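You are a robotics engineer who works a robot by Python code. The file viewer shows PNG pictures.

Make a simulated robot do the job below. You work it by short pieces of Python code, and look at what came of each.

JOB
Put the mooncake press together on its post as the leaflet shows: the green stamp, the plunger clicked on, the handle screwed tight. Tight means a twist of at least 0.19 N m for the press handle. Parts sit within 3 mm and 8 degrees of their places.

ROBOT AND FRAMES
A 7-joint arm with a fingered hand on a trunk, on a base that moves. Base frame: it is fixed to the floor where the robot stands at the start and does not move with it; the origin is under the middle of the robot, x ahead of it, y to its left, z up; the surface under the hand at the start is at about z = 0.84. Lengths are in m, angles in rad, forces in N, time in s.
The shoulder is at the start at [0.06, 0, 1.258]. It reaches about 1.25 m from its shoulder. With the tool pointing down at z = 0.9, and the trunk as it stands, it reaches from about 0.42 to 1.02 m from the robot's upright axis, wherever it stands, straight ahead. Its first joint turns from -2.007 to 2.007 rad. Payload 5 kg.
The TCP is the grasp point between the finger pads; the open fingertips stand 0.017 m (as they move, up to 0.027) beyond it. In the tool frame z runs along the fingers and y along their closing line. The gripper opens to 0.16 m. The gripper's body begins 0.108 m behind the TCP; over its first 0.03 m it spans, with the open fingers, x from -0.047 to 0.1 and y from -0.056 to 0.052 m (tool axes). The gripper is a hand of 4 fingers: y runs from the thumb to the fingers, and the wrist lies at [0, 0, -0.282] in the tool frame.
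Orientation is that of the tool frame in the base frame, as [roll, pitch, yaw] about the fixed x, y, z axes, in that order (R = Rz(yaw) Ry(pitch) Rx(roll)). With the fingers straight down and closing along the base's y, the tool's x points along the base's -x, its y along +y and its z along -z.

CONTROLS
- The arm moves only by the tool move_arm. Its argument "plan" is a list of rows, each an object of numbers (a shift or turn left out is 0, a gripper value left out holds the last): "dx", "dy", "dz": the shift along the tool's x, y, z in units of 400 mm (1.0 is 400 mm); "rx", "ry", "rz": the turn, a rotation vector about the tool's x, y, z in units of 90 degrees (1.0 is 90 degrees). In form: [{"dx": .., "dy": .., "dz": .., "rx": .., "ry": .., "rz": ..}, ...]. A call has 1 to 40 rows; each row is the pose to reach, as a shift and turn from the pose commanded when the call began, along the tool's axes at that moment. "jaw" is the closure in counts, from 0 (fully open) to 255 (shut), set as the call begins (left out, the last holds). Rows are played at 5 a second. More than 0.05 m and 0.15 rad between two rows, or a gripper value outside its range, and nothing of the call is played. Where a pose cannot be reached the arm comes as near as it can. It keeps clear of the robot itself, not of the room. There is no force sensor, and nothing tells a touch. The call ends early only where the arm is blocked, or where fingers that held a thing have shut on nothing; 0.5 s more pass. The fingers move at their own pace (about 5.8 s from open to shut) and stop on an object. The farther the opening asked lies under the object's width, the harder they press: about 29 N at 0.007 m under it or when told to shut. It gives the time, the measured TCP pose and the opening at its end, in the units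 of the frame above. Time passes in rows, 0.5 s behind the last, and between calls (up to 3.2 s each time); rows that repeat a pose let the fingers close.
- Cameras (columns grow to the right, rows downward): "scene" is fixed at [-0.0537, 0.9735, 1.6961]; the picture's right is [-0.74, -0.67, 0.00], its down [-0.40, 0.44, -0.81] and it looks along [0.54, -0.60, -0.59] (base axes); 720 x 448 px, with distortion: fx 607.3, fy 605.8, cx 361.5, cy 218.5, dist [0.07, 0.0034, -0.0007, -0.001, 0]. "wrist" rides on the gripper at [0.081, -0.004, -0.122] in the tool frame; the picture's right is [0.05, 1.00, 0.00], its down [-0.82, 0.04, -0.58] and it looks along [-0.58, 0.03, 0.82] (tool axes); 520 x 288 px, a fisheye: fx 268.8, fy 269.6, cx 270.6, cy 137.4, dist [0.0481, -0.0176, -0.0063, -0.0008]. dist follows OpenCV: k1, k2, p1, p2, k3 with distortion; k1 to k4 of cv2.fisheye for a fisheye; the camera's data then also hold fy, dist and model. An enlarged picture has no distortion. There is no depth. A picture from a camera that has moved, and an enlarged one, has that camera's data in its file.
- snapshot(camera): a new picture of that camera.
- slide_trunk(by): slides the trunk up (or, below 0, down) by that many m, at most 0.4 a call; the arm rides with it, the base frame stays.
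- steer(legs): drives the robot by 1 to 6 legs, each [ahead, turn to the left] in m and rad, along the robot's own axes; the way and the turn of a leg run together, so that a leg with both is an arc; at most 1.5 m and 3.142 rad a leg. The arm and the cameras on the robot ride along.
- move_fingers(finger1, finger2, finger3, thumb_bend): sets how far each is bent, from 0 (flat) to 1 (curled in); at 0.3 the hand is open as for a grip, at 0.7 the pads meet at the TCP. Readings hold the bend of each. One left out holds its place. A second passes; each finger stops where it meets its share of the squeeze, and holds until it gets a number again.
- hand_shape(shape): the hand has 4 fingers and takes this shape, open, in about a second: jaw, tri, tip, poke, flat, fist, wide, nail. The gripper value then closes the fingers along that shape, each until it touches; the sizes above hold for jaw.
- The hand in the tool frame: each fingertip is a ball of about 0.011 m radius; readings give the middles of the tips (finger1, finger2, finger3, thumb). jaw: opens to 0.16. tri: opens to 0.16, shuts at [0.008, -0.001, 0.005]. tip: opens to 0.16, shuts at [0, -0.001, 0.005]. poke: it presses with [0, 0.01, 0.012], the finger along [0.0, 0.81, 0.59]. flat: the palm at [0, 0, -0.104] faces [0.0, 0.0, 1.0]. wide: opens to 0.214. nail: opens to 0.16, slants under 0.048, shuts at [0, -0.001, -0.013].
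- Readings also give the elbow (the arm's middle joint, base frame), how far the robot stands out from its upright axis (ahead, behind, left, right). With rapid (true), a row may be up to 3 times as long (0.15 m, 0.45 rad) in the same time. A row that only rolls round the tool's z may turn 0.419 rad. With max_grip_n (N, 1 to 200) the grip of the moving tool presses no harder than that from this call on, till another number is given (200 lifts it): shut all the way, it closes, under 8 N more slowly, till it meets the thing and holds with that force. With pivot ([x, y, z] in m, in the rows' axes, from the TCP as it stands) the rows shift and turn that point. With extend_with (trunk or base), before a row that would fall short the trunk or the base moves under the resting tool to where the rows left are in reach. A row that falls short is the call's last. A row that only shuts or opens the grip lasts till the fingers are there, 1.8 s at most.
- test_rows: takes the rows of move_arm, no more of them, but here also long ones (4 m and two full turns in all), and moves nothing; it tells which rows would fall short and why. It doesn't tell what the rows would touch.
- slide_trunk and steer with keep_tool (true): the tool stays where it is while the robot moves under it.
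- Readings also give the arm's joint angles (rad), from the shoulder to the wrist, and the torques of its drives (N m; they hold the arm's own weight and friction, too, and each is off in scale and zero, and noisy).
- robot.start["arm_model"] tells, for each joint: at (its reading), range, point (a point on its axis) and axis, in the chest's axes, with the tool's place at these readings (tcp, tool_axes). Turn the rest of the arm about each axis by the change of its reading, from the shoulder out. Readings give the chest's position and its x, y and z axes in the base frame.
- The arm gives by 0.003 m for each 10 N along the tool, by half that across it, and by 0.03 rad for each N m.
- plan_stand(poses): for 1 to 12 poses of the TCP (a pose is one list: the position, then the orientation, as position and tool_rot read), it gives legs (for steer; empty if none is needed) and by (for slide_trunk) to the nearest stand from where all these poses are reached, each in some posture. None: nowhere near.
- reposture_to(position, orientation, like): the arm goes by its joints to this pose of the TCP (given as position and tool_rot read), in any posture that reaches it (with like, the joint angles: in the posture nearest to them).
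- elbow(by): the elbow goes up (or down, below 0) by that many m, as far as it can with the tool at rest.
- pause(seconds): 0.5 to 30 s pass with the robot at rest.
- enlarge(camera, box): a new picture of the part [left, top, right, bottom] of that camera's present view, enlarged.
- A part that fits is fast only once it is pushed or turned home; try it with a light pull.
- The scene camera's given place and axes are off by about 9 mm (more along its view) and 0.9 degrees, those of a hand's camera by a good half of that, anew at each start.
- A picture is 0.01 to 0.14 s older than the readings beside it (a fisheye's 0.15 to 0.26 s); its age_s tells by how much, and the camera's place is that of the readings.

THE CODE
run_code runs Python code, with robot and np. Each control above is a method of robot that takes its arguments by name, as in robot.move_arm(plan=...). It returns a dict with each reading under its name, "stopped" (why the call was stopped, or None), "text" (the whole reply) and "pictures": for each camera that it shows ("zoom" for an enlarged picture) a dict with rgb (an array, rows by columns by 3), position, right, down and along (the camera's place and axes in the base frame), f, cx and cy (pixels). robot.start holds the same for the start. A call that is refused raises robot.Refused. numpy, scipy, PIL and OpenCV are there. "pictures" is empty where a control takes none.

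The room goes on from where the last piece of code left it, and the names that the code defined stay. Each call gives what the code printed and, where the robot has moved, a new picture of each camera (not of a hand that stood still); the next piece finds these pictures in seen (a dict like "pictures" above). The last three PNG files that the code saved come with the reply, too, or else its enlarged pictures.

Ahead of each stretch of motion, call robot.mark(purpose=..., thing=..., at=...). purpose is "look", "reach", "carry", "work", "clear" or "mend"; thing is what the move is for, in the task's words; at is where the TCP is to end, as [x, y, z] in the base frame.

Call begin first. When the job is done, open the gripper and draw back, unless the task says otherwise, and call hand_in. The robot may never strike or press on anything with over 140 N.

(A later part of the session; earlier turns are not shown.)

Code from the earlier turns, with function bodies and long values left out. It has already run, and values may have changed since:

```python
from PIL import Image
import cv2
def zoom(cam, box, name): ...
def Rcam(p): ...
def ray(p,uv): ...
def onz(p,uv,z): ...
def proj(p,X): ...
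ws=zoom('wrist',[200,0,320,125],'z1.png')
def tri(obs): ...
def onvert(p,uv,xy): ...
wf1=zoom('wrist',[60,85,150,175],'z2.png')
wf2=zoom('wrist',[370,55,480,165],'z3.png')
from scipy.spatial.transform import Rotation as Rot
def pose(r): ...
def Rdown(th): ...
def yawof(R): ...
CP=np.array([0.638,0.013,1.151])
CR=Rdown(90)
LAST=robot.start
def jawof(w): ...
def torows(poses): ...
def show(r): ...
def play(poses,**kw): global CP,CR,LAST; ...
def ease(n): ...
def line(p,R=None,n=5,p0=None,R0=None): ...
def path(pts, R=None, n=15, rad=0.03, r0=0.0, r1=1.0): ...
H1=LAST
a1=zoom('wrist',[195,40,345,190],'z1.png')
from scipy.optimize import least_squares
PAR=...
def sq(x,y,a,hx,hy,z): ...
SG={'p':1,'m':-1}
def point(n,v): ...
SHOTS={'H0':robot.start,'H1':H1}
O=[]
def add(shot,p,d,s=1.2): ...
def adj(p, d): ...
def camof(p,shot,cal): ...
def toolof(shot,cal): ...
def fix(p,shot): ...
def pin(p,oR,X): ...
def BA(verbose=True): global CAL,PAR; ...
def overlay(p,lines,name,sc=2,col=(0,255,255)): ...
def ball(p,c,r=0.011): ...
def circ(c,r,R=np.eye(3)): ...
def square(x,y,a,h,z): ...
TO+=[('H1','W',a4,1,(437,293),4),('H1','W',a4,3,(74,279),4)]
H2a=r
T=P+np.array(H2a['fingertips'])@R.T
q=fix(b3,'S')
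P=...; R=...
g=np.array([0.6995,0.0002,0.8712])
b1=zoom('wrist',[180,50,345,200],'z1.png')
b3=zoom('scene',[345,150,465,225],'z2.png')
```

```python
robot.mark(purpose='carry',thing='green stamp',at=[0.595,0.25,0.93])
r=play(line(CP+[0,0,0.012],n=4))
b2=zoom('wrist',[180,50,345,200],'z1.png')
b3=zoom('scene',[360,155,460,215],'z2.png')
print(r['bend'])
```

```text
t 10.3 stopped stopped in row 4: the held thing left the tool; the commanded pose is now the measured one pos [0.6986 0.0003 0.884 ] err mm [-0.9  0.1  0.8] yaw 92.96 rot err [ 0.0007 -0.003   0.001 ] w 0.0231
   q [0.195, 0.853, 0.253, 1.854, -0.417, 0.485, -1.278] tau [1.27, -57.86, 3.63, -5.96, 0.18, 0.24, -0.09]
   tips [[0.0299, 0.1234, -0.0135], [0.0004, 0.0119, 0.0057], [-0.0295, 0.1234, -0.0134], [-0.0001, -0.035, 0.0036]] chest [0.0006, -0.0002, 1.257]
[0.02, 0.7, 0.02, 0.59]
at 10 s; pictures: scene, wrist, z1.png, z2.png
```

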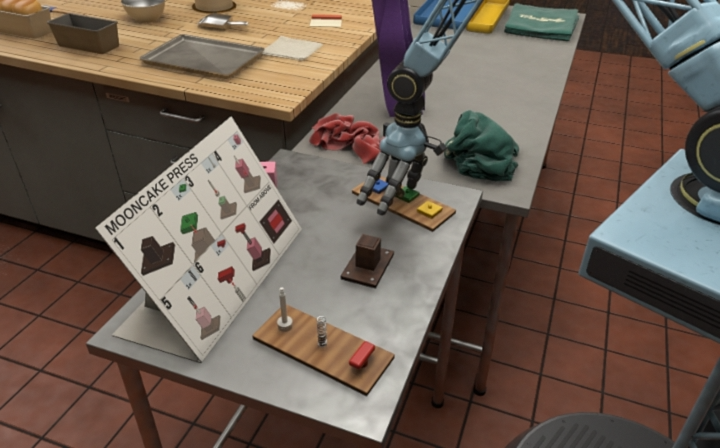

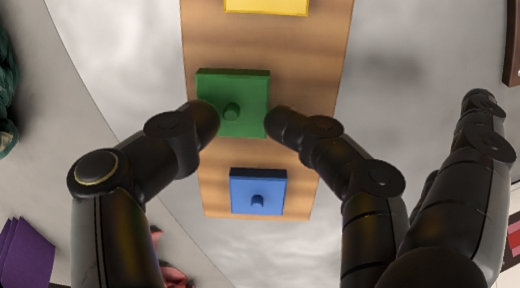

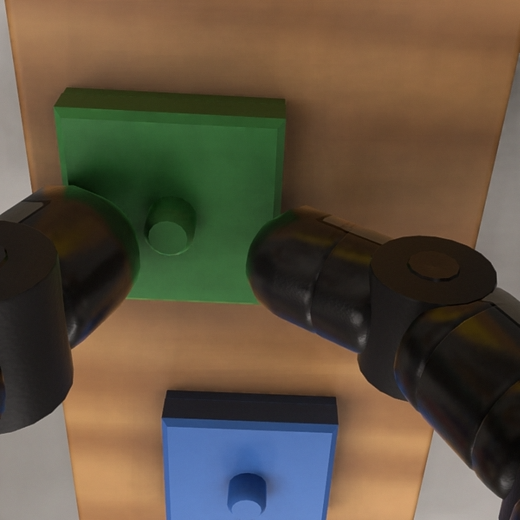

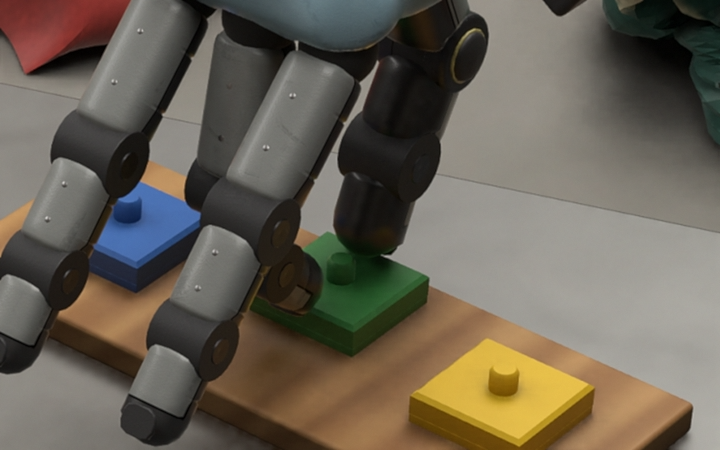

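```python
H3=LAST; SHOTS['H3']=H3
q=fix(b2,'H3'); print(onz(q,[(168,237)],PAR['gzk']),onz(q,[(247,499)],PAR['gzk']),onz(q,[(55,106),(286,118)],PAR['gze']))
CP=np.array([0.6993,0.0002,0.8835])
robot.mark(purpose='mend',thing='green stamp',at=[0.6995,-0.013,0.86])
r=play(line([0.6995,-0.0125,0.900],n=3),jaw=jawof(0.05))
r=robot.hand_shape(shape='nail'); show(r)
r=play([(CP,CR)]*2+line([0.6995,-0.0125,0.895],n=16),jaw=jawof(0.053))
b2=zoom('wrist',[160,50,365,220],'z1.png')
b3=zoom('scene',[360,155,460,215],'z2.png')
print(r['bend'])
```

```text
[[ 0.7043 -0.0178  0.8695]] [[0.7813 0.0042 0.8695]] [[ 0.6822 -0.0409  0.8609]
 [ 0.6801  0.0037  0.8609]]
t 11.6 stopped None pos [ 0.6999 -0.0109  0.9013] err mm [0.4 1.6 1.3] yaw 92.96 rot err [ 0.0007 -0.003   0.001 ] w 0.0489
   q [0.227, 0.826, 0.269, 1.861, -0.412, 0.506, -1.302] tau [0.76, -56.42, 3.77, -5.8, 0.02, 0.11, -0.04]
   tips [[0.0303, 0.1245, -0.0147], [0.0, 0.0365, 0.0074], [-0.0301, 0.1242, -0.0151], [0.0001, -0.0366, 0.004]] chest [0.0005, -0.0002, 1.2569]
t 12.5 stopped None pos [ 0.7    -0.011   0.9012] err mm [0.5 1.5 1.2] yaw 92.96 rot err [ 0.0007 -0.003   0.001 ] w 0.1601
   q [0.227, 0.827, 0.267, 1.861, -0.412, 0.508, -1.3] tau [0.95, -56.33, 3.69, -5.8, 0.08, 0.19, -0.08]
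   tips [[0.0303, 0.1245, -0.0147], [0.0003, 0.0891, 0.0078], [-0.0301, 0.1242, -0.0151], [0.0005, -0.0903, 0.0066]] chest [0.0005, -0.0002, 1.257]
t 18.6 stopped None pos [ 0.7013 -0.0113  0.8967] err mm [1.8 1.2 1.7] yaw 92.96 rot err [ 0.0007 -0.003   0.001 ] w 0.0527
   q [0.223, 0.834, 0.265, 1.857, -0.414, 0.503, -1.299] tau [0.79, -57.0, 3.61, -6.18, 0.07, 0.27, -0.04]
   tips [[0.0301, 0.1233, -0.0138], [0.0005, 0.037, -0.0081], [-0.0302, 0.1221, -0.0122], [-0.0004, -0.0392, -0.0096]] chest [0.0005, -0.0002, 1.257]
[0.02, 0.6, 0.02, 0.44]
at 19 s; pictures: scene, wrist, z1.png, z2.png
```

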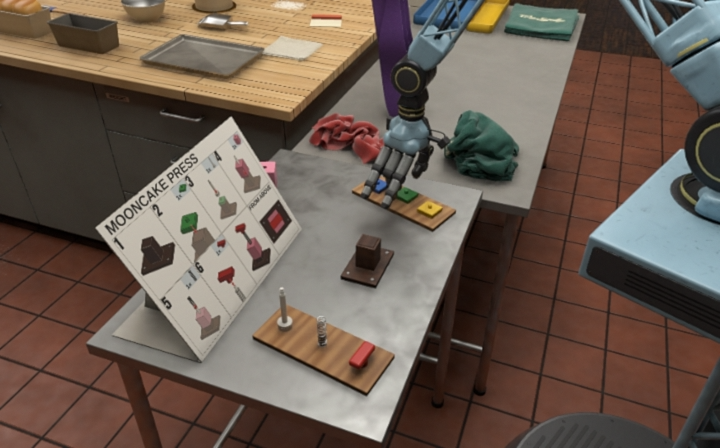

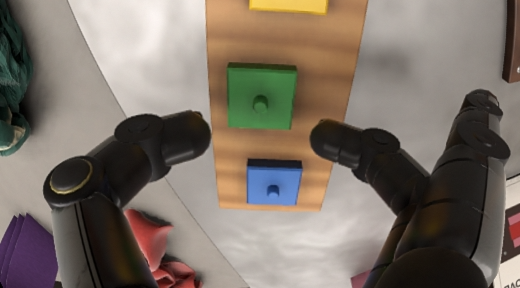

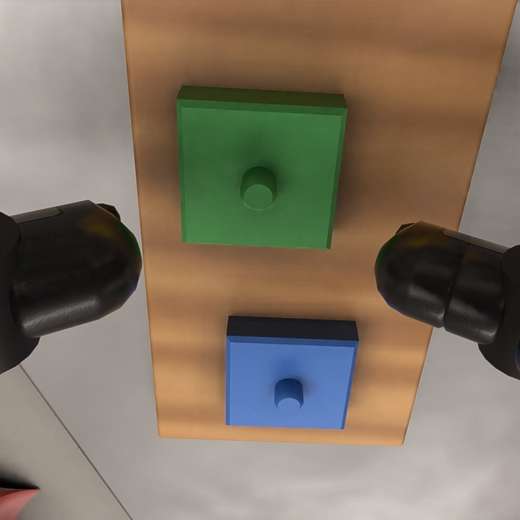

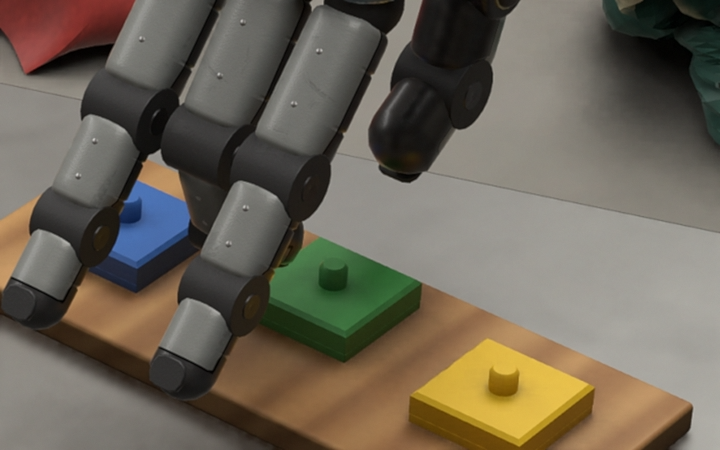

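```python
H4=LAST; SHOTS['H4']=H4
c1=zoom('wrist',[110,85,220,185],'z1.png')
c2=zoom('wrist',[300,95,410,195],'z2.png')
c3=zoom('scene',[400,150,450,185],'z3.png')
for p,n in ((c1,'z1.png'),(c2,'z2.png'),(c3,'z3.png')):
    im=cv2.resize(p['rgb'],None,fx=1.5,fy=1.5,interpolation=cv2.INTER_CUBIC); Image.fromarray((255*(im/255.)**0.55).astype(np.uint8)).save(n)
q=fix(b2,'H4'); print(onz(q,[(259,195),(289,402)],PAR['gzk']),onz(q,[(176,99),(348,108),(332,249),(182,242)],PAR['gze']),onz(q,[(122,0),(159,436),(403,444),(515,0)],PAR['gzb']))
```

```text
[[ 0.7026 -0.0131  0.8695]
 [ 0.7823  0.0041  0.8695]] [[ 0.6813 -0.0367  0.8609]
 [ 0.6791  0.0082  0.8609]
 [ 0.7236  0.0107  0.8609]
 [ 0.7256 -0.0345  0.8609]] [[ 0.6607 -0.0517  0.8509]
 [ 0.8273 -0.0435  0.8509]
 [ 0.8229  0.0561  0.8509]
 [ 0.6504  0.0473  0.8509]]
at 19 s; pictures: z1.png, z2.png, z3.png
```

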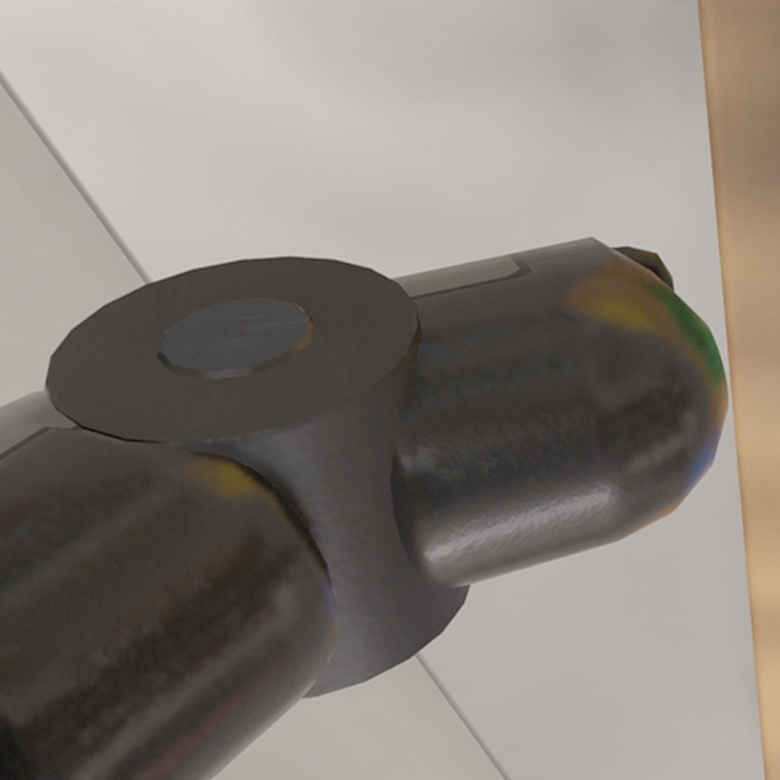

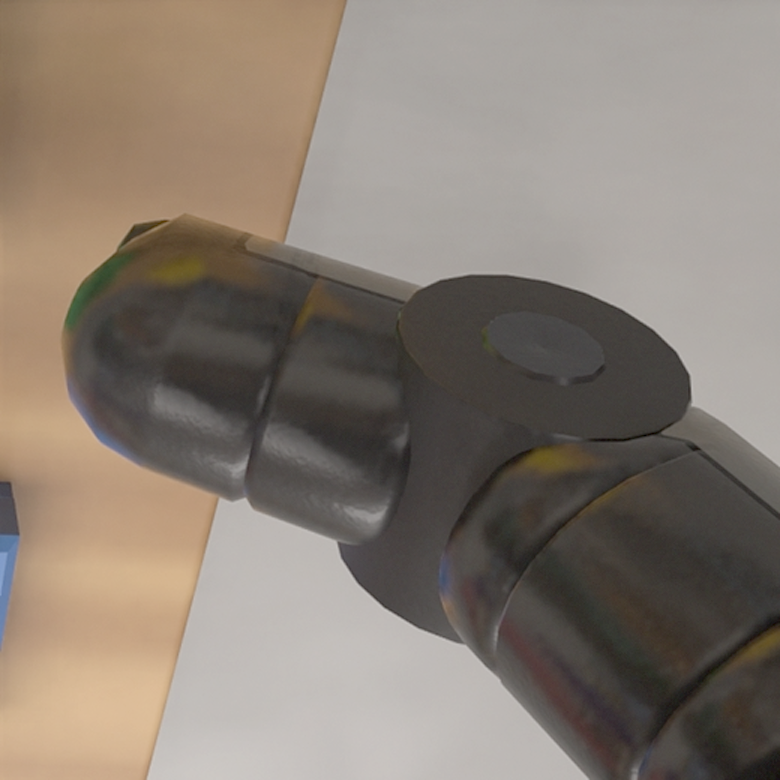

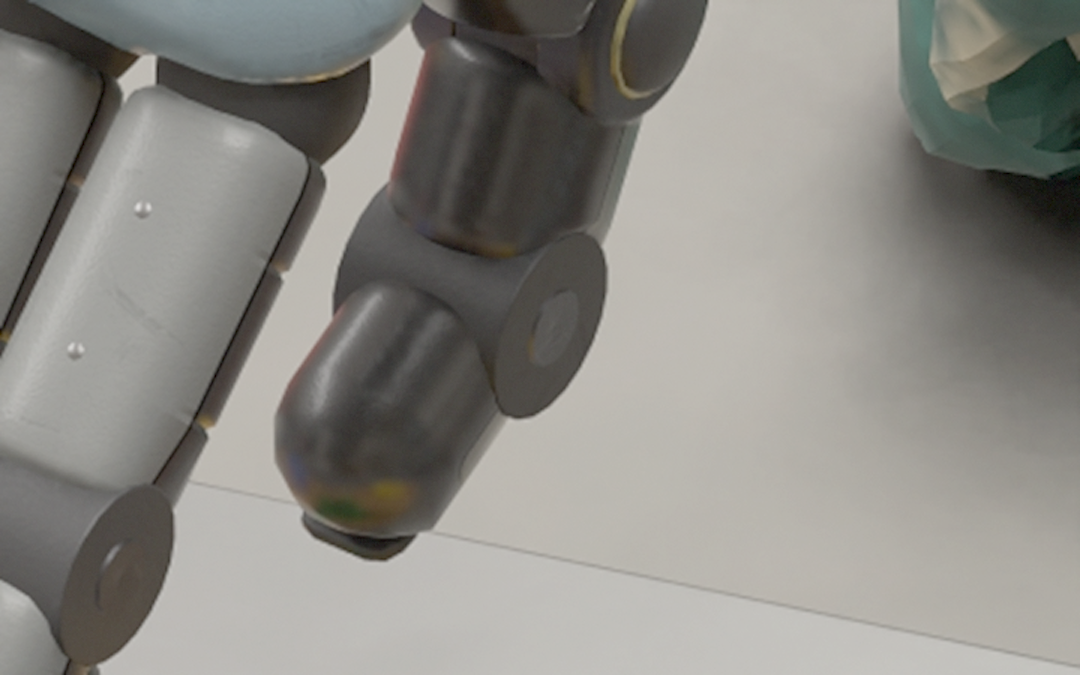

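```python
def intool(p,shot,uv,x):
    q=fix(p,shot);P,R=toolof(shot,CAL);d=R.T@ray(q,uv)[0];o=R.T@(q['position']-P);return o+d*(x-o[0])/d[0]
P,R=toolof('H4',CAL)
X,e=tri([(fix(c1,'H4'),(236/1.5,335/1.5)),(fix(c3,'S'),(555/1.5,328/1.5))]);print('thumb knuckle',R.T@(X-P),e)
X,e=tri([(fix(c1,'H4'),(657/1.5,252/1.5)),(fix(c3,'S'),(385/1.5,558/1.5))]);print('thumb nail corner',R.T@(X-P),e)
X,e=tri([(fix(c1,'H4'),(592/1.5,238/1.5)),(fix(c3,'S'),(433/1.5,530/1.5))]);print('thumb back corner',R.T@(X-P),e)
print('thumb knuckle',intool(c1,'H4',(236/1.5,335/1.5),0.016),'nail',intool(c1,'H4',(657/1.5,252/1.5),0.007))
print('finger knuckle',intool(c2,'H4',(545/1.5,345/1.5),0.014),'nail',intool(c2,'H4',(134/1.5,225/1.5),0.006))
print(H4['fingertips'])
print('tip shape finger knuckle',intool(b1,'H2',(483,263),0.014),'tip at .0176,.0059')
W1=H1['pictures']['wrist'];print('tip shape H1',intool(W1,'H1',(373,129),0.014),intool(W1,'H1',(151,122),0.016),H1['fingertips'])
print('jaw open',intool(wf1,'H0',(249,228),0.016),intool(wf2,'H0',(303,188),0.044),robot.start['fingertips'])
```

```text
thumb knuckle [ 0.0133 -0.0617 -0.0196] [np.float64(1.0), np.float64(1.0)]
thumb nail corner [ 0.0072 -0.0357  0.0057] [np.float64(0.8), np.float64(0.8)]
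thumb back corner [ 0.0108 -0.0403  0.0019] [np.float64(1.1), np.float64(1.1)]
thumb knuckle [ 0.016  -0.0584 -0.0254] nail [ 0.007  -0.0352  0.0044]
finger knuckle [ 0.014   0.056  -0.0249] nail [0.006  0.0319 0.0029]
[[0.0301, 0.1233, -0.0138], [0.0005, 0.037, -0.0081], [-0.0302, 0.1221, -0.0122], [-0.0004, -0.0392, -0.0096]]
tip shape finger knuckle [ 0.014   0.0374 -0.0156] tip at .0176,.0059
Traceback (most recent call last):
  File "code21", line 12, in <module>
    W1=H1['pictures']['wrist'];print('tip shape H1',intool(W1,'H1',(373,129),0.014),intool(W1,'H1',(151,122),0.016),H1['fingertips'])
       ~~~~~~~~~~~~~~^^^^^^^^^
KeyError: 'wrist'
at 19 s; pictures: none, as the robot has not moved
```

```python
WP={'H0':ws,'H1':a1,'H2':[o for o in O if o[0]=='H2'][0][1],'H4':c1}
SHOTS.pop('H3')
def orth(R): U,_,Vt=np.linalg.svd(R); return U@Vt
def mount():
    global MT,MR
    ts=[];Rs=[]
    for s,p in WP.items():
        P,R=pose(SHOTS[s]);ts.append(R.T@(p['position']-P));Rs.append(R.T@Rcam(p))
    MT=np.mean(ts,0);MR=orth(np.mean(Rs,0)); return np.array(ts)
print(mount())
def rawtool(s):
    # mean of the TCP reading and the pose that the camera's data imply
    P,R=pose(SHOTS[s]); p=WP[s]; R2=orth(Rcam(p))@MR.T; P2=p['position']-R2@MT
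    return (P+P2)/2,orth(R+R2)
RT={}
def toolof(shot,cal):
    if shot not in RT: RT[shot]=rawtool(shot)
    P,R=RT[shot]; d=cal.get(shot,np.zeros(6)); return P+d[:3],Rot.from_rotvec(d[3:]).as_matrix()@R
def camof(p,shot,cal):
    if shot=='S': return adj(p,cal['S'])
    P,R=toolof(shot,cal); d=cal['W']
    return P+R@(MT+MR@d[:3]),R@MR@Rot.from_rotvec(d[3:]).as_matrix()
PRI=[('gzb',0.851,0.001)]
def BA(verbose=True):
    global CAL,PAR
    mount(); RT.clear()
    ks=list(PAR); cs=['S','W']+list(SHOTS)
    def un(x): return dict(zip(ks,x[:len(ks)])),{c:x[len(ks)+6*i:len(ks)+6*i+6] for i,c in enumerate(cs)}
    def res(x):
        v,cal=un(x); r=[]; cache={}
        def cam(p,s):
            if s not in cache: cache[s]=camof(p,s,cal)
            return cache[s]
        for s,p,n,uv,sg in O: r+=list((pin(p,cam(p,s),point(n,v))-uv)/sg)
        for s,c,p,i,uv,sg in TO:
            P,R=toolof(s,cal); r+=list((pin(p,cam(p,'S' if c=='S' else s),P+R@np.array(SHOTS[s]['fingertips'][i]))-uv)/sg)
        r+=list(cal['S']/[.005,.005,.012,.009,.009,.009])+list(cal['W']/[.003,.003,.004,.005,.005,.005])
        for s in SHOTS: r+=list(cal[s]/[.0007,.0007,.0007,.002,.002,.002])
        for k,m,sg in PRI: r.append((v[k]-m)/sg)
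        return np.array(r)
    x0=np.r_[[PAR[k] for k in ks],np.concatenate([CAL.get(c,np.zeros(6)) for c in cs])]
    f=least_squares(res,x0,x_scale='jac'); PAR,CAL=un(f.x)
    J=f.jac; sc_=np.linalg.norm(J,axis=0)+1e-12
    sd=np.sqrt(np.diag(np.linalg.pinv((J/sc_).T@(J/sc_))))/sc_; sv,sc=un(sd)
    if verbose:
        print('rms',np.sqrt(np.mean(f.fun**2))); print('  '.join('%s=%.4f(%.4f)'%(k,PAR[k],sv[k]) for k in ks))
        for c in cs: print(c,CAL[c],sc[c] if c in 'SW' else '')
        for i,o in enumerate(O):
            if np.abs(f.fun[2*i:2*i+2]).max()>2.2: print('big',o[0],o[2],f.fun[2*i:2*i+2])
        print('tips',f.fun[2*len(O):2*len(O)+2*len(TO)])
def shot(name,p):
    SHOTS[name]=LAST; WP[name]=p; CMD[name]=(CP.copy(),CR.copy())
CMD={}
add('H4',b2,dict(kb=(289,402),be_mm=(226,336),be_mp=(358,341),be_pp=(345,429),be_pm=(226,425),bb_mm=(228,316),bb_mp=(356,321)))
BA()
P,R=toolof('H4',CAL); q=fix(b2,'H4')
c=onz(q,[(176,99),(348,108),(332,249),(182,242)],PAR['gze']).mean(0); print('tool',P,'stamp',c,'rel',c-P)
g=np.r_[CP[:2]+(c-P)[:2],0.8545]
robot.mark(purpose='reach',thing='green stamp',at=[g[0],g[1],0.851])
r=play(path([g+[0,0,0.025],g],n=8),jaw=jawof(0.048))
b2=zoom('wrist',[160,50,365,220],'z1.png')
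b3=zoom('scene',[360,155,460,215],'z2.png')
```

```text
[[ 0.0812 -0.0038 -0.1248]
 [ 0.0812 -0.0048 -0.1235]
 [ 0.0823 -0.0043 -0.1242]
 [ 0.0816 -0.005  -0.1223]]
rms 0.571149917201081
px=0.6003(0.0011)  py=0.2372(0.0010)  pa=21.7164(0.2124)  ph=0.0210(0.0001)  pzt=0.9087(0.0009)  pzb=0.8511(0.0009)  sa=0.0270(0.0002)  sb=0.0471(0.0002)  sz=0.8522(0.0009)  gx=0.7008(0.0008)  gy=-0.0009(0.0007)  ga=3.0183(0.2249)  bx=0.7806(0.0009)  by=0.0032(0.0008)  ba=2.8796(0.2609)  yx=0.6202(0.0009)  yy=-0.0050(0.0008)  gh=0.0220(0.0001)  gze=0.8613(0.0008)  gzb=0.8512(0.0008)  gzk=0.8697(0.0008)  kx=0.9987(0.0014)  ky=0.1862(0.0014)  ka=46.0618(0.3684)  kh=0.0259(0.0002)  kzt=0.9007(0.0010)  tz=0.8391(0.0012)  lx=0.5888(0.0016)  ly=0.4831(0.0017)  lzd=0.8649(0.0012)  lzt=0.9492(0.0013)
S [-0.0012  0.0035 -0.0155  0.0002 -0.0012 -0.0128] [0.0036 0.003  0.0047 0.0021 0.0024 0.0026]
W [ 0.0038  0.0005  0.0002 -0.0012  0.0048 -0.0004] [0.0007 0.0006 0.001  0.0021 0.0025 0.0027]
H0 [ 0.0002  0.0004 -0.0006 -0.0007 -0.0001  0.0001] 
H1 [ 0.0006  0.001   0.0011  0.0013 -0.0005  0.0004] 
H2 [ 0.0002 -0.001   0.0007 -0.0002 -0.0008  0.0001] 
H4 [-0.001  -0.0005 -0.0013 -0.0003  0.0012 -0.0006] 
big H2 kg [ 0.12   -2.5702]
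tips [-0.1932  0.7063  0.4143 -0.2084 -0.091  -0.7369  0.3239 -0.6009  0.0402 -0.0596  0.0302 -0.5256  0.9724  0.4016]
tool [ 0.7003 -0.012   0.8947] stamp [ 0.7012 -0.0138  0.8613] rel [ 0.001  -0.0018 -0.0334]
t 20.4 stopped None pos [ 0.7011 -0.0143  0.8544] err mm [ 0.6071  0.0021 -0.1   ] yaw 92.96 rot err [ 0.0006 -0.001   0.001 ] w 0.0486
   q [0.208, 0.902, 0.237, 1.836, -0.435, 0.454, -1.286] tau [0.1, -59.58, 3.34, -5.44, 0.04, 0.07, 0.07]
   tips [[0.0303, 0.1239, -0.0158], [0.0003, 0.0346, -0.0117], [-0.0306, 0.1237, -0.0156], [0.0, -0.0371, -0.0132]] chest [0.0007, -0.0003, 1.2569]
at 20 s; pictures: scene, wrist, z1.png, z2.png
```

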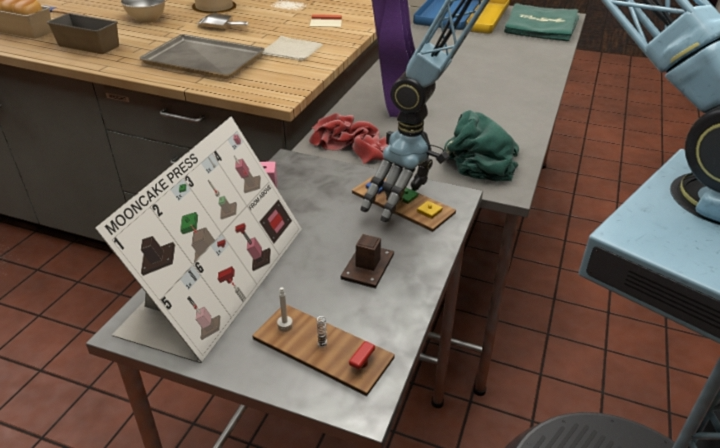

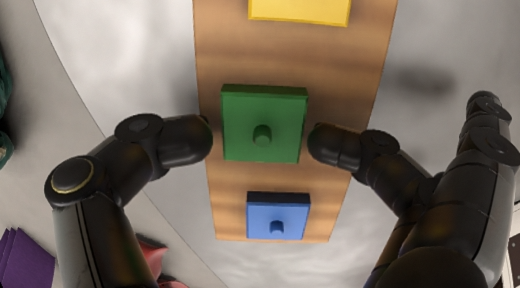

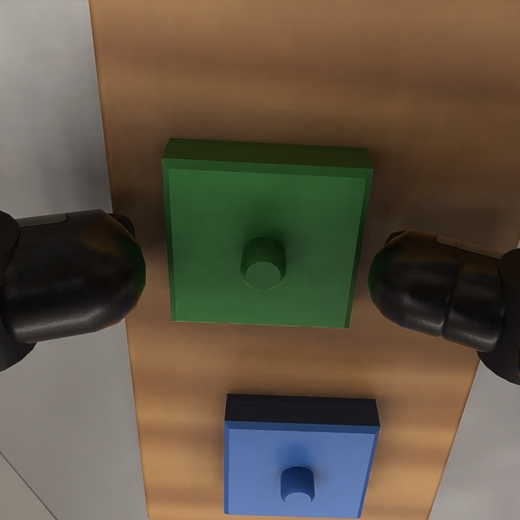

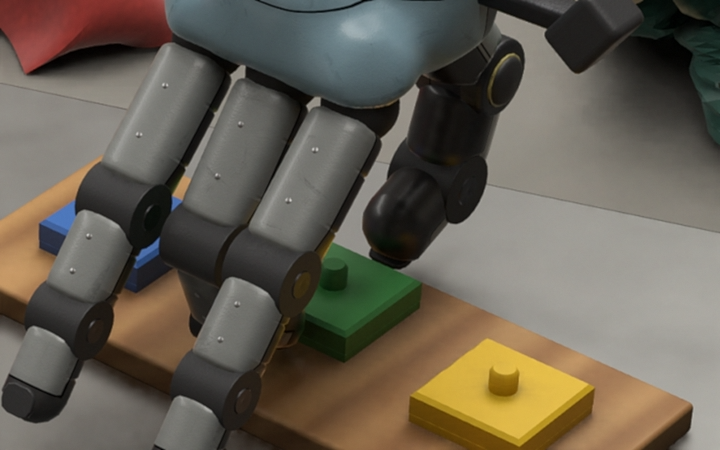

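```python
shot('H5',b2); add('H5',b2,dict(kb=(298,494),be_mm=(224,421),be_mp=(380,427),bb_mm=(227,393),bb_mp=(375,399)))
g=np.array([0.7008,-0.0133,0.8505])
r=play(line(g,n=3))
r=play([(g,CR)]*4,jaw=255,max_grip_n=5)
b2=zoom('wrist',[160,50,365,220],'z1.png')
b3=zoom('scene',[360,155,460,215],'z2.png')
```

```text
t 21.3 stopped None pos [ 0.7017 -0.0138  0.8512] err mm [ 0.9 -0.5  0.7] yaw 92.96 rot err [ 0.0007 -0.003   0.001 ] w 0.0486
   q [0.202, 0.909, 0.234, 1.834, -0.436, 0.447, -1.283] tau [-0.11, -58.88, 3.53, -5.01, 0.03, 0.07, -0.07]
   tips [[0.0303, 0.1239, -0.0158], [0.0003, 0.0346, -0.0117], [-0.0306, 0.1237, -0.0156], [0.0001, -0.0363, -0.014]] chest [0.0006, -0.0003, 1.257]
t 23.0 stopped None pos [ 0.7017 -0.0137  0.8511] err mm [ 0.9 -0.4  0.6] yaw 92.96 rot err [ 0.0007 -0.003   0.001 ] w 0.0401
   q [0.202, 0.909, 0.234, 1.834, -0.436, 0.447, -1.281] tau [0.87, -58.7, 3.69, -5.64, 0.08, 0.2, -0.05]
   tips [[0.03, 0.1026, -0.0003], [-0.0004, 0.0302, -0.0112], [-0.03, 0.103, 0.0003], [0.0005, -0.0325, -0.0134]] chest [0.0006, -0.0002, 1.257]
at 23 s; pictures: scene, wrist, z1.png, z2.png
```

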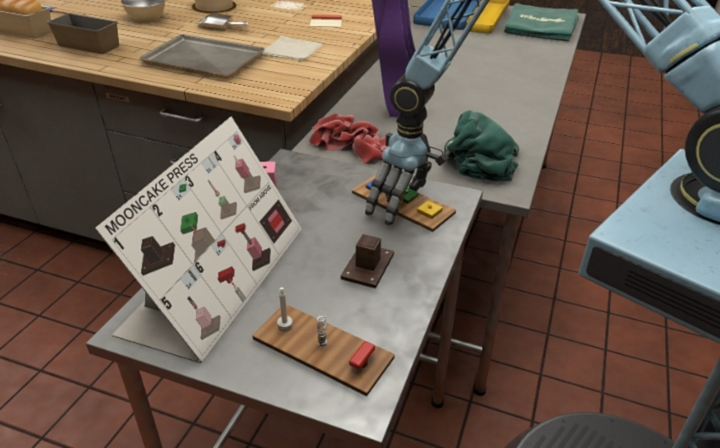

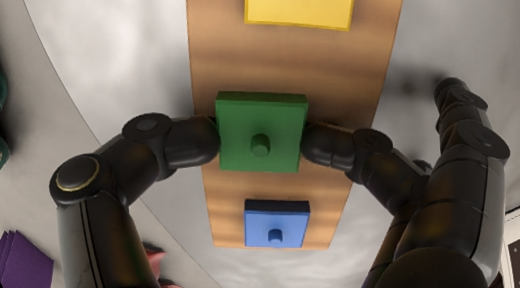

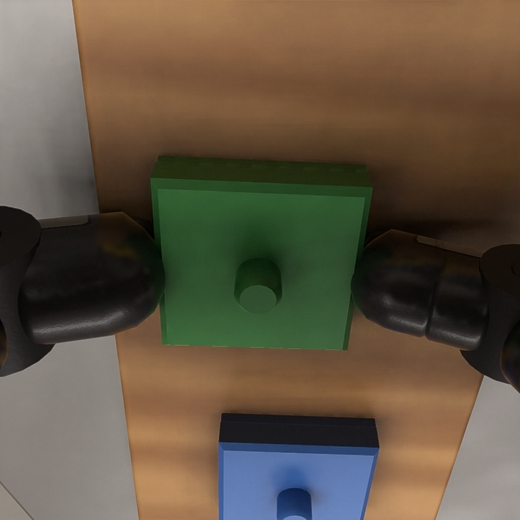

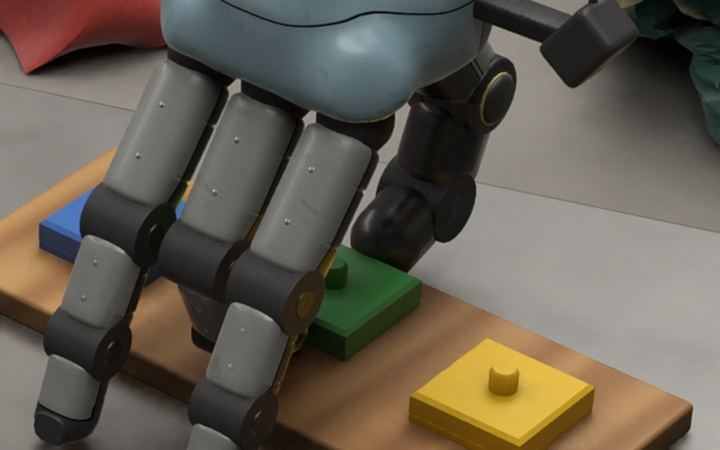

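```python
shot('H6',b2); add('H6',b2,dict(be_mm=(218,443),be_mp=(379,448),bb_mm=(222,413),bb_mp=(374,418)))
G6=b2
robot.mark(purpose='carry',thing='green stamp',at=[0.6003,0.238,0.91])
r=play([(CP+[0,0,h],CR) for h in (0.004,0.010,0.015)])
b2=zoom('wrist',[160,50,365,220],'z1.png')
b3=zoom('scene',[360,155,460,215],'z2.png')
```

```text
t 24.0 stopped None pos [ 0.7008 -0.0139  0.8655] err mm [ 0.  -0.6  0. ] yaw 92.96 rot err [ 0.0007 -0.003   0.001 ] w 0.0401
   q [0.209, 0.885, 0.244, 1.843, -0.431, 0.463, -1.286] tau [0.84, -57.56, 4.13, -5.86, 0.07, 0.17, -0.11]
   tips [[0.0294, 0.1012, 0.0014], [-0.0004, 0.0302, -0.0112], [-0.0307, 0.1012, 0.0021], [0.0005, -0.0325, -0.0134]] chest [0.0003, -0.0003, 1.257]
at 24 s; pictures: scene, wrist, z1.png, z2.png
```

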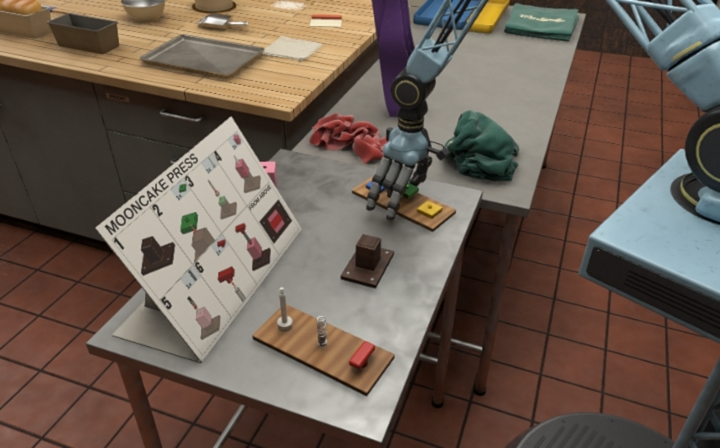

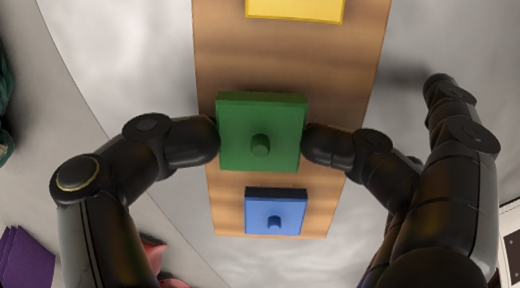

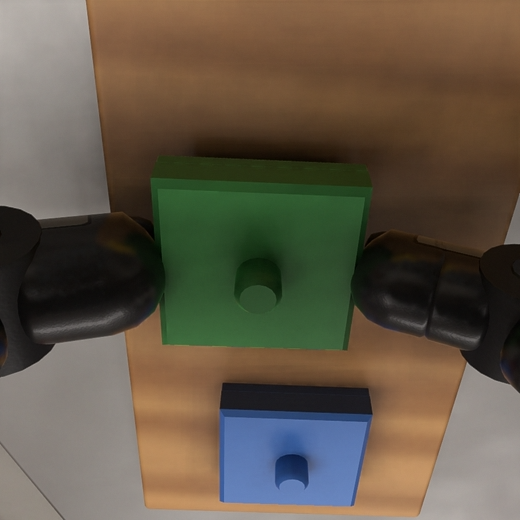

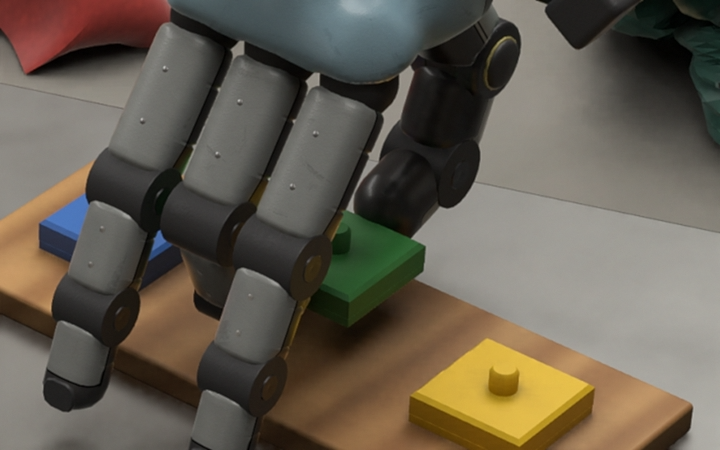

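```python
shot('H7',b2); add('H7',b2,dict(kb=(292,487),be_mm=(219,409),be_mp=(373,415),bb_mm=(222,383),bb_mp=(368,388),be_pm=(220,502),be_pp=(354,506)))
O[:]=[o for o in O if not(o[0]=='H7' and o[2]=='kb')]
BA(False)
def camtool():
    d=CAL['W']; return MT+MR@d[:3],MR@Rot.from_rotvec(d[3:]).as_matrix()
def stamp_in_tool(p,d):
    # stamp frame: origin at its underside's middle, axes as the base's when tool yaw is 90
    h=PAR['gh'];ze=PAR['gze']-PAR['gzb'];zk=PAR['gzk']-PAR['gzb']
    X=np.array([[0,0,zk] if n=='kg' else [SG[n[3]]*h,SG[n[4]]*h,ze if n[1]=='e' else 0] for n in d]);uv=np.array(list(d.values()),float)
    B=Rdown(90).T
    def res(x): return np.r_[(pin(p,camtool(),x[:3]+X@(Rot.from_rotvec(x[3:]).as_matrix()@B).T)-uv).ravel(),x[3:5]/0.01]
    f=least_squares(res,np.zeros(6));print('fit',f.x,np.abs(f.fun).max());return f.x
sx=stamp_in_tool(b2,dict(kg=(258,298),ge_mm=(151,178),ge_mp=(372,187),ge_pp=(348,350),ge_pm=(163,344),gb_mm=(158,156),gb_mp=(367,165)))
th=PAR['pa']+90+np.degrees(sx[5]); Rg=Rdown(th)
tgt=np.array([PAR['px'],PAR['py'],PAR['pzt']])-Rg@sx[:3]; print(th,tgt)
robot.mark(purpose='carry',thing='green stamp',at=tgt.tolist())
r=play(path([[CP[0]-0.005,CP[1]+0.01,0.96],[tgt[0],tgt[1],0.96],[tgt[0],tgt[1],0.923]],Rg,n=18,rad=0.05,r0=0.1,r1=0.85))
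b2=zoom('wrist',[180,50,345,200],'z1.png')
b3=zoom('scene',[320,210,420,275],'z2.png')
```

```text
fit [ 0.0003 -0.0009 -0.002   0.0036  0.0034 -0.004 ] 1.9082127485079923
111.47652911064716 [0.6003 0.2374 0.9068]
t 28.0 stopped None pos [0.6017 0.2374 0.9234] err mm [ 1.3958 -0.0255  0.4   ] yaw 111.46 rot err [ 0.0002  0.0011 -0.0002] w 0.0401
   q [-0.15, 0.744, 0.325, 1.998, -0.494, 0.475, -1.107] tau [1.14, -51.76, 4.48, -5.93, 0.09, 0.24, -0.09]
   tips [[0.0294, 0.1012, 0.0014], [-0.0004, 0.0302, -0.0112], [-0.0307, 0.1012, 0.0021], [0.0005, -0.0325, -0.0134]] chest [0.0004, -0.0001, 1.257]
at 28 s; pictures: scene, wrist, z1.png, z2.png
```

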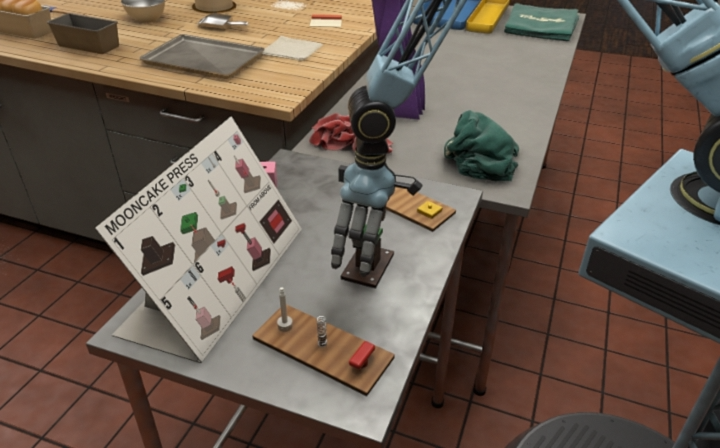

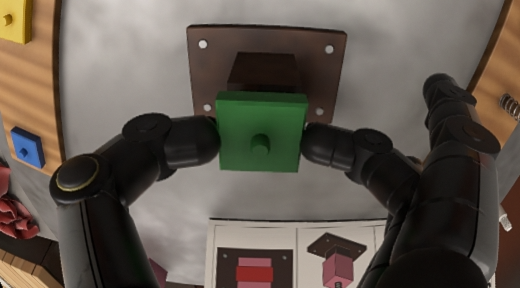

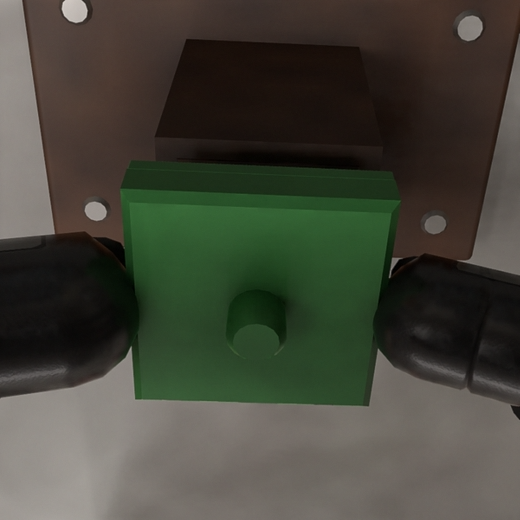

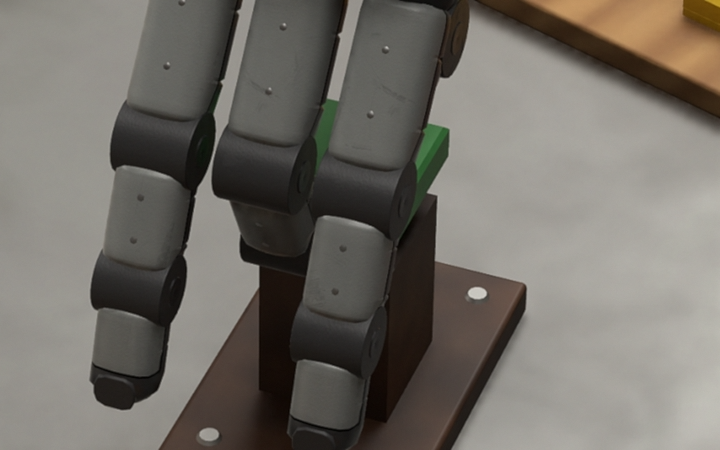

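```python
shot('H8',b2); add('H8',b2,dict(pb_mm=(186,40),pb_mp=(360,47),pt_mm=(155,137),pt_mp=(382,146),sc_mm=(75,11),sc_mp=(470,28),sc_pm=(95,211),sc_pp=(435,224)))
BA()
sx=stamp_in_tool(b2,dict(kg=(257,341),ge_mm=(121,189),ge_mp=(400,200),ge_pp=(369,406),ge_pm=(135,399),gb_mm=(130,161),gb_mp=(393,172)))
P,R=toolof('H8',CAL); c=P+R@sx[:3]; print('tool',P,'stamp',c,'to go',np.array([PAR['px'],PAR['py'],PAR['pzt']])-c, 'yaw',yawof(R)-90-np.degrees(sx[5]))
q=fix(b3,'S');overlay(q,[square(c[0],c[1],PAR['pa'],PAR['gh'],c[2]),square(c[0],c[1],PAR['pa'],PAR['gh'],c[2]+0.0101),square(PAR['px'],PAR['py'],PAR['pa'],PAR['ph'],PAR['pzt'])],'z2.png')
d1=zoom('wrist',[470,70,520,140],'z3.png')
```

```text
rms 0.6803799690737954
px=0.6010(0.0009)  py=0.2374(0.0007)  pa=21.5784(0.1618)  ph=0.0210(0.0001)  pzt=0.9092(0.0008)  pzb=0.8515(0.0009)  sa=0.0270(0.0001)  sb=0.0471(0.0002)  sz=0.8525(0.0009)  gx=0.7007(0.0008)  gy=-0.0010(0.0007)  ga=2.7823(0.1939)  bx=0.7806(0.0009)  by=0.0027(0.0007)  ba=2.6806(0.2085)  yx=0.6201(0.0008)  yy=-0.0049(0.0007)  gh=0.0220(0.0001)  gze=0.8617(0.0007)  gzb=0.8514(0.0007)  gzk=0.8698(0.0007)  kx=0.9994(0.0013)  ky=0.1849(0.0011)  ka=45.8479(0.3489)  kh=0.0259(0.0002)  kzt=0.9012(0.0010)  tz=0.8396(0.0012)  lx=0.5905(0.0013)  ly=0.4832(0.0012)  lzd=0.8653(0.0011)  lzt=0.9497(0.0012)
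S [-0.005   0.0028 -0.0154  0.0001  0.0014 -0.0102] [0.003  0.0028 0.0036 0.002  0.0021 0.0021]
W [ 0.0043  0.0004 -0.     -0.0009  0.0019  0.0027] [0.0007 0.0006 0.0009 0.0018 0.002  0.0021]
H0 [ 0.0003  0.0004 -0.0003 -0.0003 -0.0007  0.0003] 
H1 [ 0.0007  0.0008  0.0015  0.0014 -0.0007  0.0002] 
H2 [ 0.0003 -0.0012  0.0011 -0.0002 -0.0009 -0.    ] 
H4 [-0.0009 -0.0007 -0.0011 -0.0003  0.0009 -0.0008] 
H5 [ 0.0014  0.0001  0.0023  0.0002 -0.0013  0.    ] 
H6 [-0.0005  0.0001 -0.0007  0.      0.0002 -0.    ] 
H7 [-0.0008  0.0011 -0.0026 -0.0003  0.0022  0.0006] 
H8 [-0.0007 -0.0007 -0.0005 -0.0004 -0.     -0.0011] 
big H2 kg [ 0.117 -3.05 ]
tips [-0.4937  0.6054  0.4951 -0.1843 -0.2157 -0.8854  0.5159 -0.6129  0.1472 -0.0124 -0.2215 -0.4789  0.8694  0.7384]
fit [ 0.0006 -0.0009 -0.0021  0.0114  0.0024  0.0035] 2.9531030810723564
tool [0.6004 0.2368 0.9225] stamp [0.6002 0.2358 0.9246] to go [ 0.0008  0.0016 -0.0155] yaw 21.16112994523717
at 28 s; pictures: z2.png, z3.png
```

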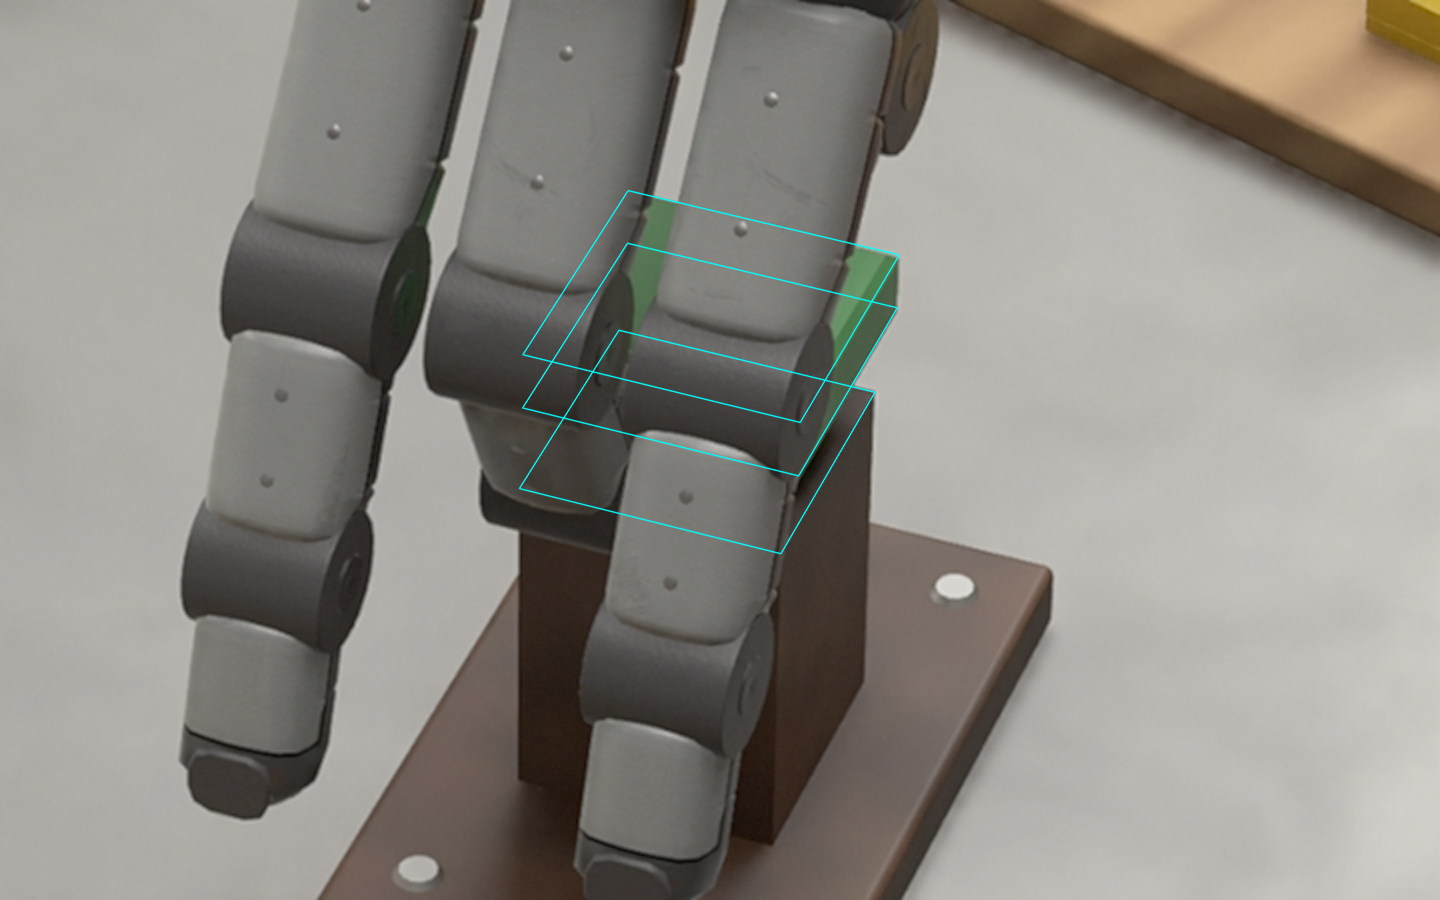

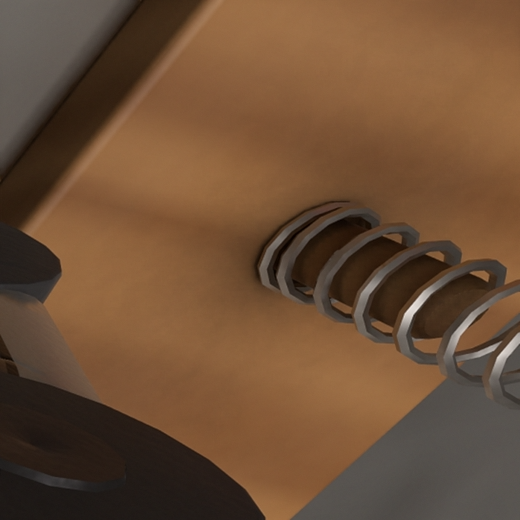

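```python
def rest():
    global LAST
    LAST=robot.pause(seconds=0.5); show(LAST)
old=b2
rest()
b2=zoom('wrist',[180,50,345,200],'z1.png')
def track(p0,p1,uv,h=14,s=25):
    g0=cv2.cvtColor(p0['rgb'],cv2.COLOR_RGB2GRAY).astype(np.float32);g1=cv2.cvtColor(p1['rgb'],cv2.COLOR_RGB2GRAY).astype(np.float32)
    t=cv2.getRectSubPix(g0,(2*h+1,2*h+1),tuple(map(float,uv)));w=cv2.getRectSubPix(g1,(2*(h+s)+1,2*(h+s)+1),tuple(map(float,uv)))
    m=cv2.matchTemplate(w,t,cv2.TM_CCOEFF_NORMED);j,i=np.unravel_index(m.argmax(),m.shape)
    def sub(a,b,c): return 0.5*(a-c)/(a-2*b+c)
    dx=sub(*m[j,i-1:i+2]) if 0<i<2*s else 0;dy=sub(*m[j-1:j+2,i]) if 0<j<2*s else 0
    return np.array([uv[0]+i-s+dx,uv[1]+j-s+dy])
d={o[2]:track(old,b2,o[3]) for o in O if o[0]=='H8'}
print({o[2]:d[o[2]]-o[3] for o in O if o[0]=='H8'})
```

```text
t 28.5 stopped None pos [0.6019 0.2376 0.9235] err mm [1.5958 0.1745 0.5   ] yaw 111.46 rot err [ 0.0002  0.0011 -0.0002] w 0.0401
   q [-0.15, 0.744, 0.325, 1.998, -0.494, 0.475, -1.107] tau [0.5, -52.9, 3.63, -4.83, -0.02, 0.07, -0.05]
   tips [[0.0294, 0.1012, 0.0014], [-0.0004, 0.0302, -0.0112], [-0.0307, 0.1012, 0.0021], [0.0005, -0.0325, -0.0134]] chest [0.0006, -0.0001, 1.257]
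{'pb_mm': array([-0.7655, -1.0623]), 'pb_mp': array([-0.488 , -1.0019]), 'pt_mm': array([-0.9594, -1.1921]), 'pt_mp': array([-0.6409, -1.0899]), 'sc_mm': array([-0.7711, -1.2967]), 'sc_mp': array([-0.415 , -1.0596]), 'sc_pm': array([-0.7379, -1.0723]), 'sc_pp': array([-0.5579, -0.8747])}
at 28 s; pictures: scene, wrist, z1.png
```

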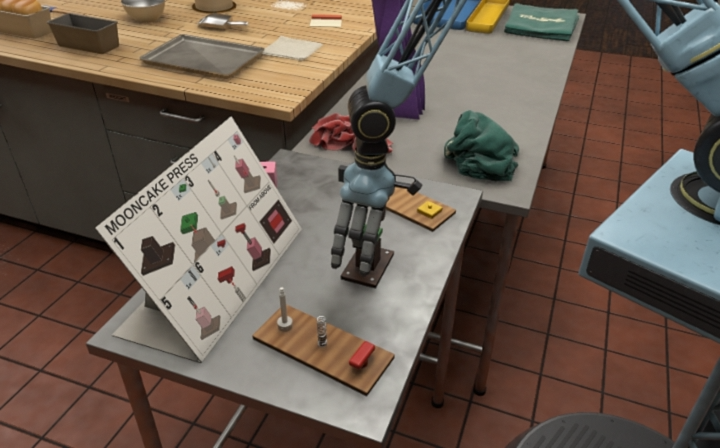

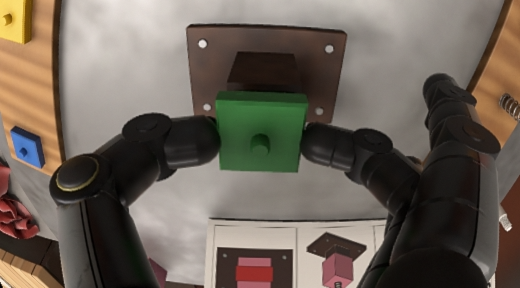

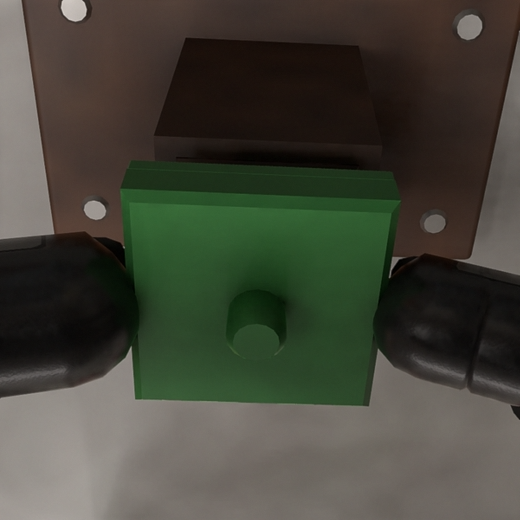

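```python
O[:]=[o for o in O if o[0]!='H8']; shot('H8',b2); add('H8',b2,d)
g=CP+[0.0006,0.0014,-0.0157]
robot.mark(purpose='carry',thing='green stamp',at=g.tolist())
r=play(path([g+[0,0,0.008],g],Rdown(111.6),n=6,r1=0.5))
b2=zoom('wrist',[180,50,345,200],'z1.png')
b3=zoom('scene',[320,210,420,275],'z2.png')
```

```text
t 29.9 stopped None pos [0.6009 0.2389 0.9082] err mm [-0.0042  0.0745  0.9   ] yaw 111.52 rot err [-0.0004 -0.0001 -0.0014] w 0.0401
   q [-0.166, 0.77, 0.309, 1.991, -0.504, 0.454, -1.093] tau [0.23, -51.66, 3.63, -4.9, 0.12, 0.16, 0.01]
   tips [[0.0296, 0.1003, 0.0022], [0.0002, 0.03, -0.0123], [-0.0298, 0.0998, 0.002], [-0.0005, -0.0327, -0.0141]] chest [0.0005, -0.0001, 1.257]
at 30 s; pictures: scene, wrist, z1.png, z2.png
```

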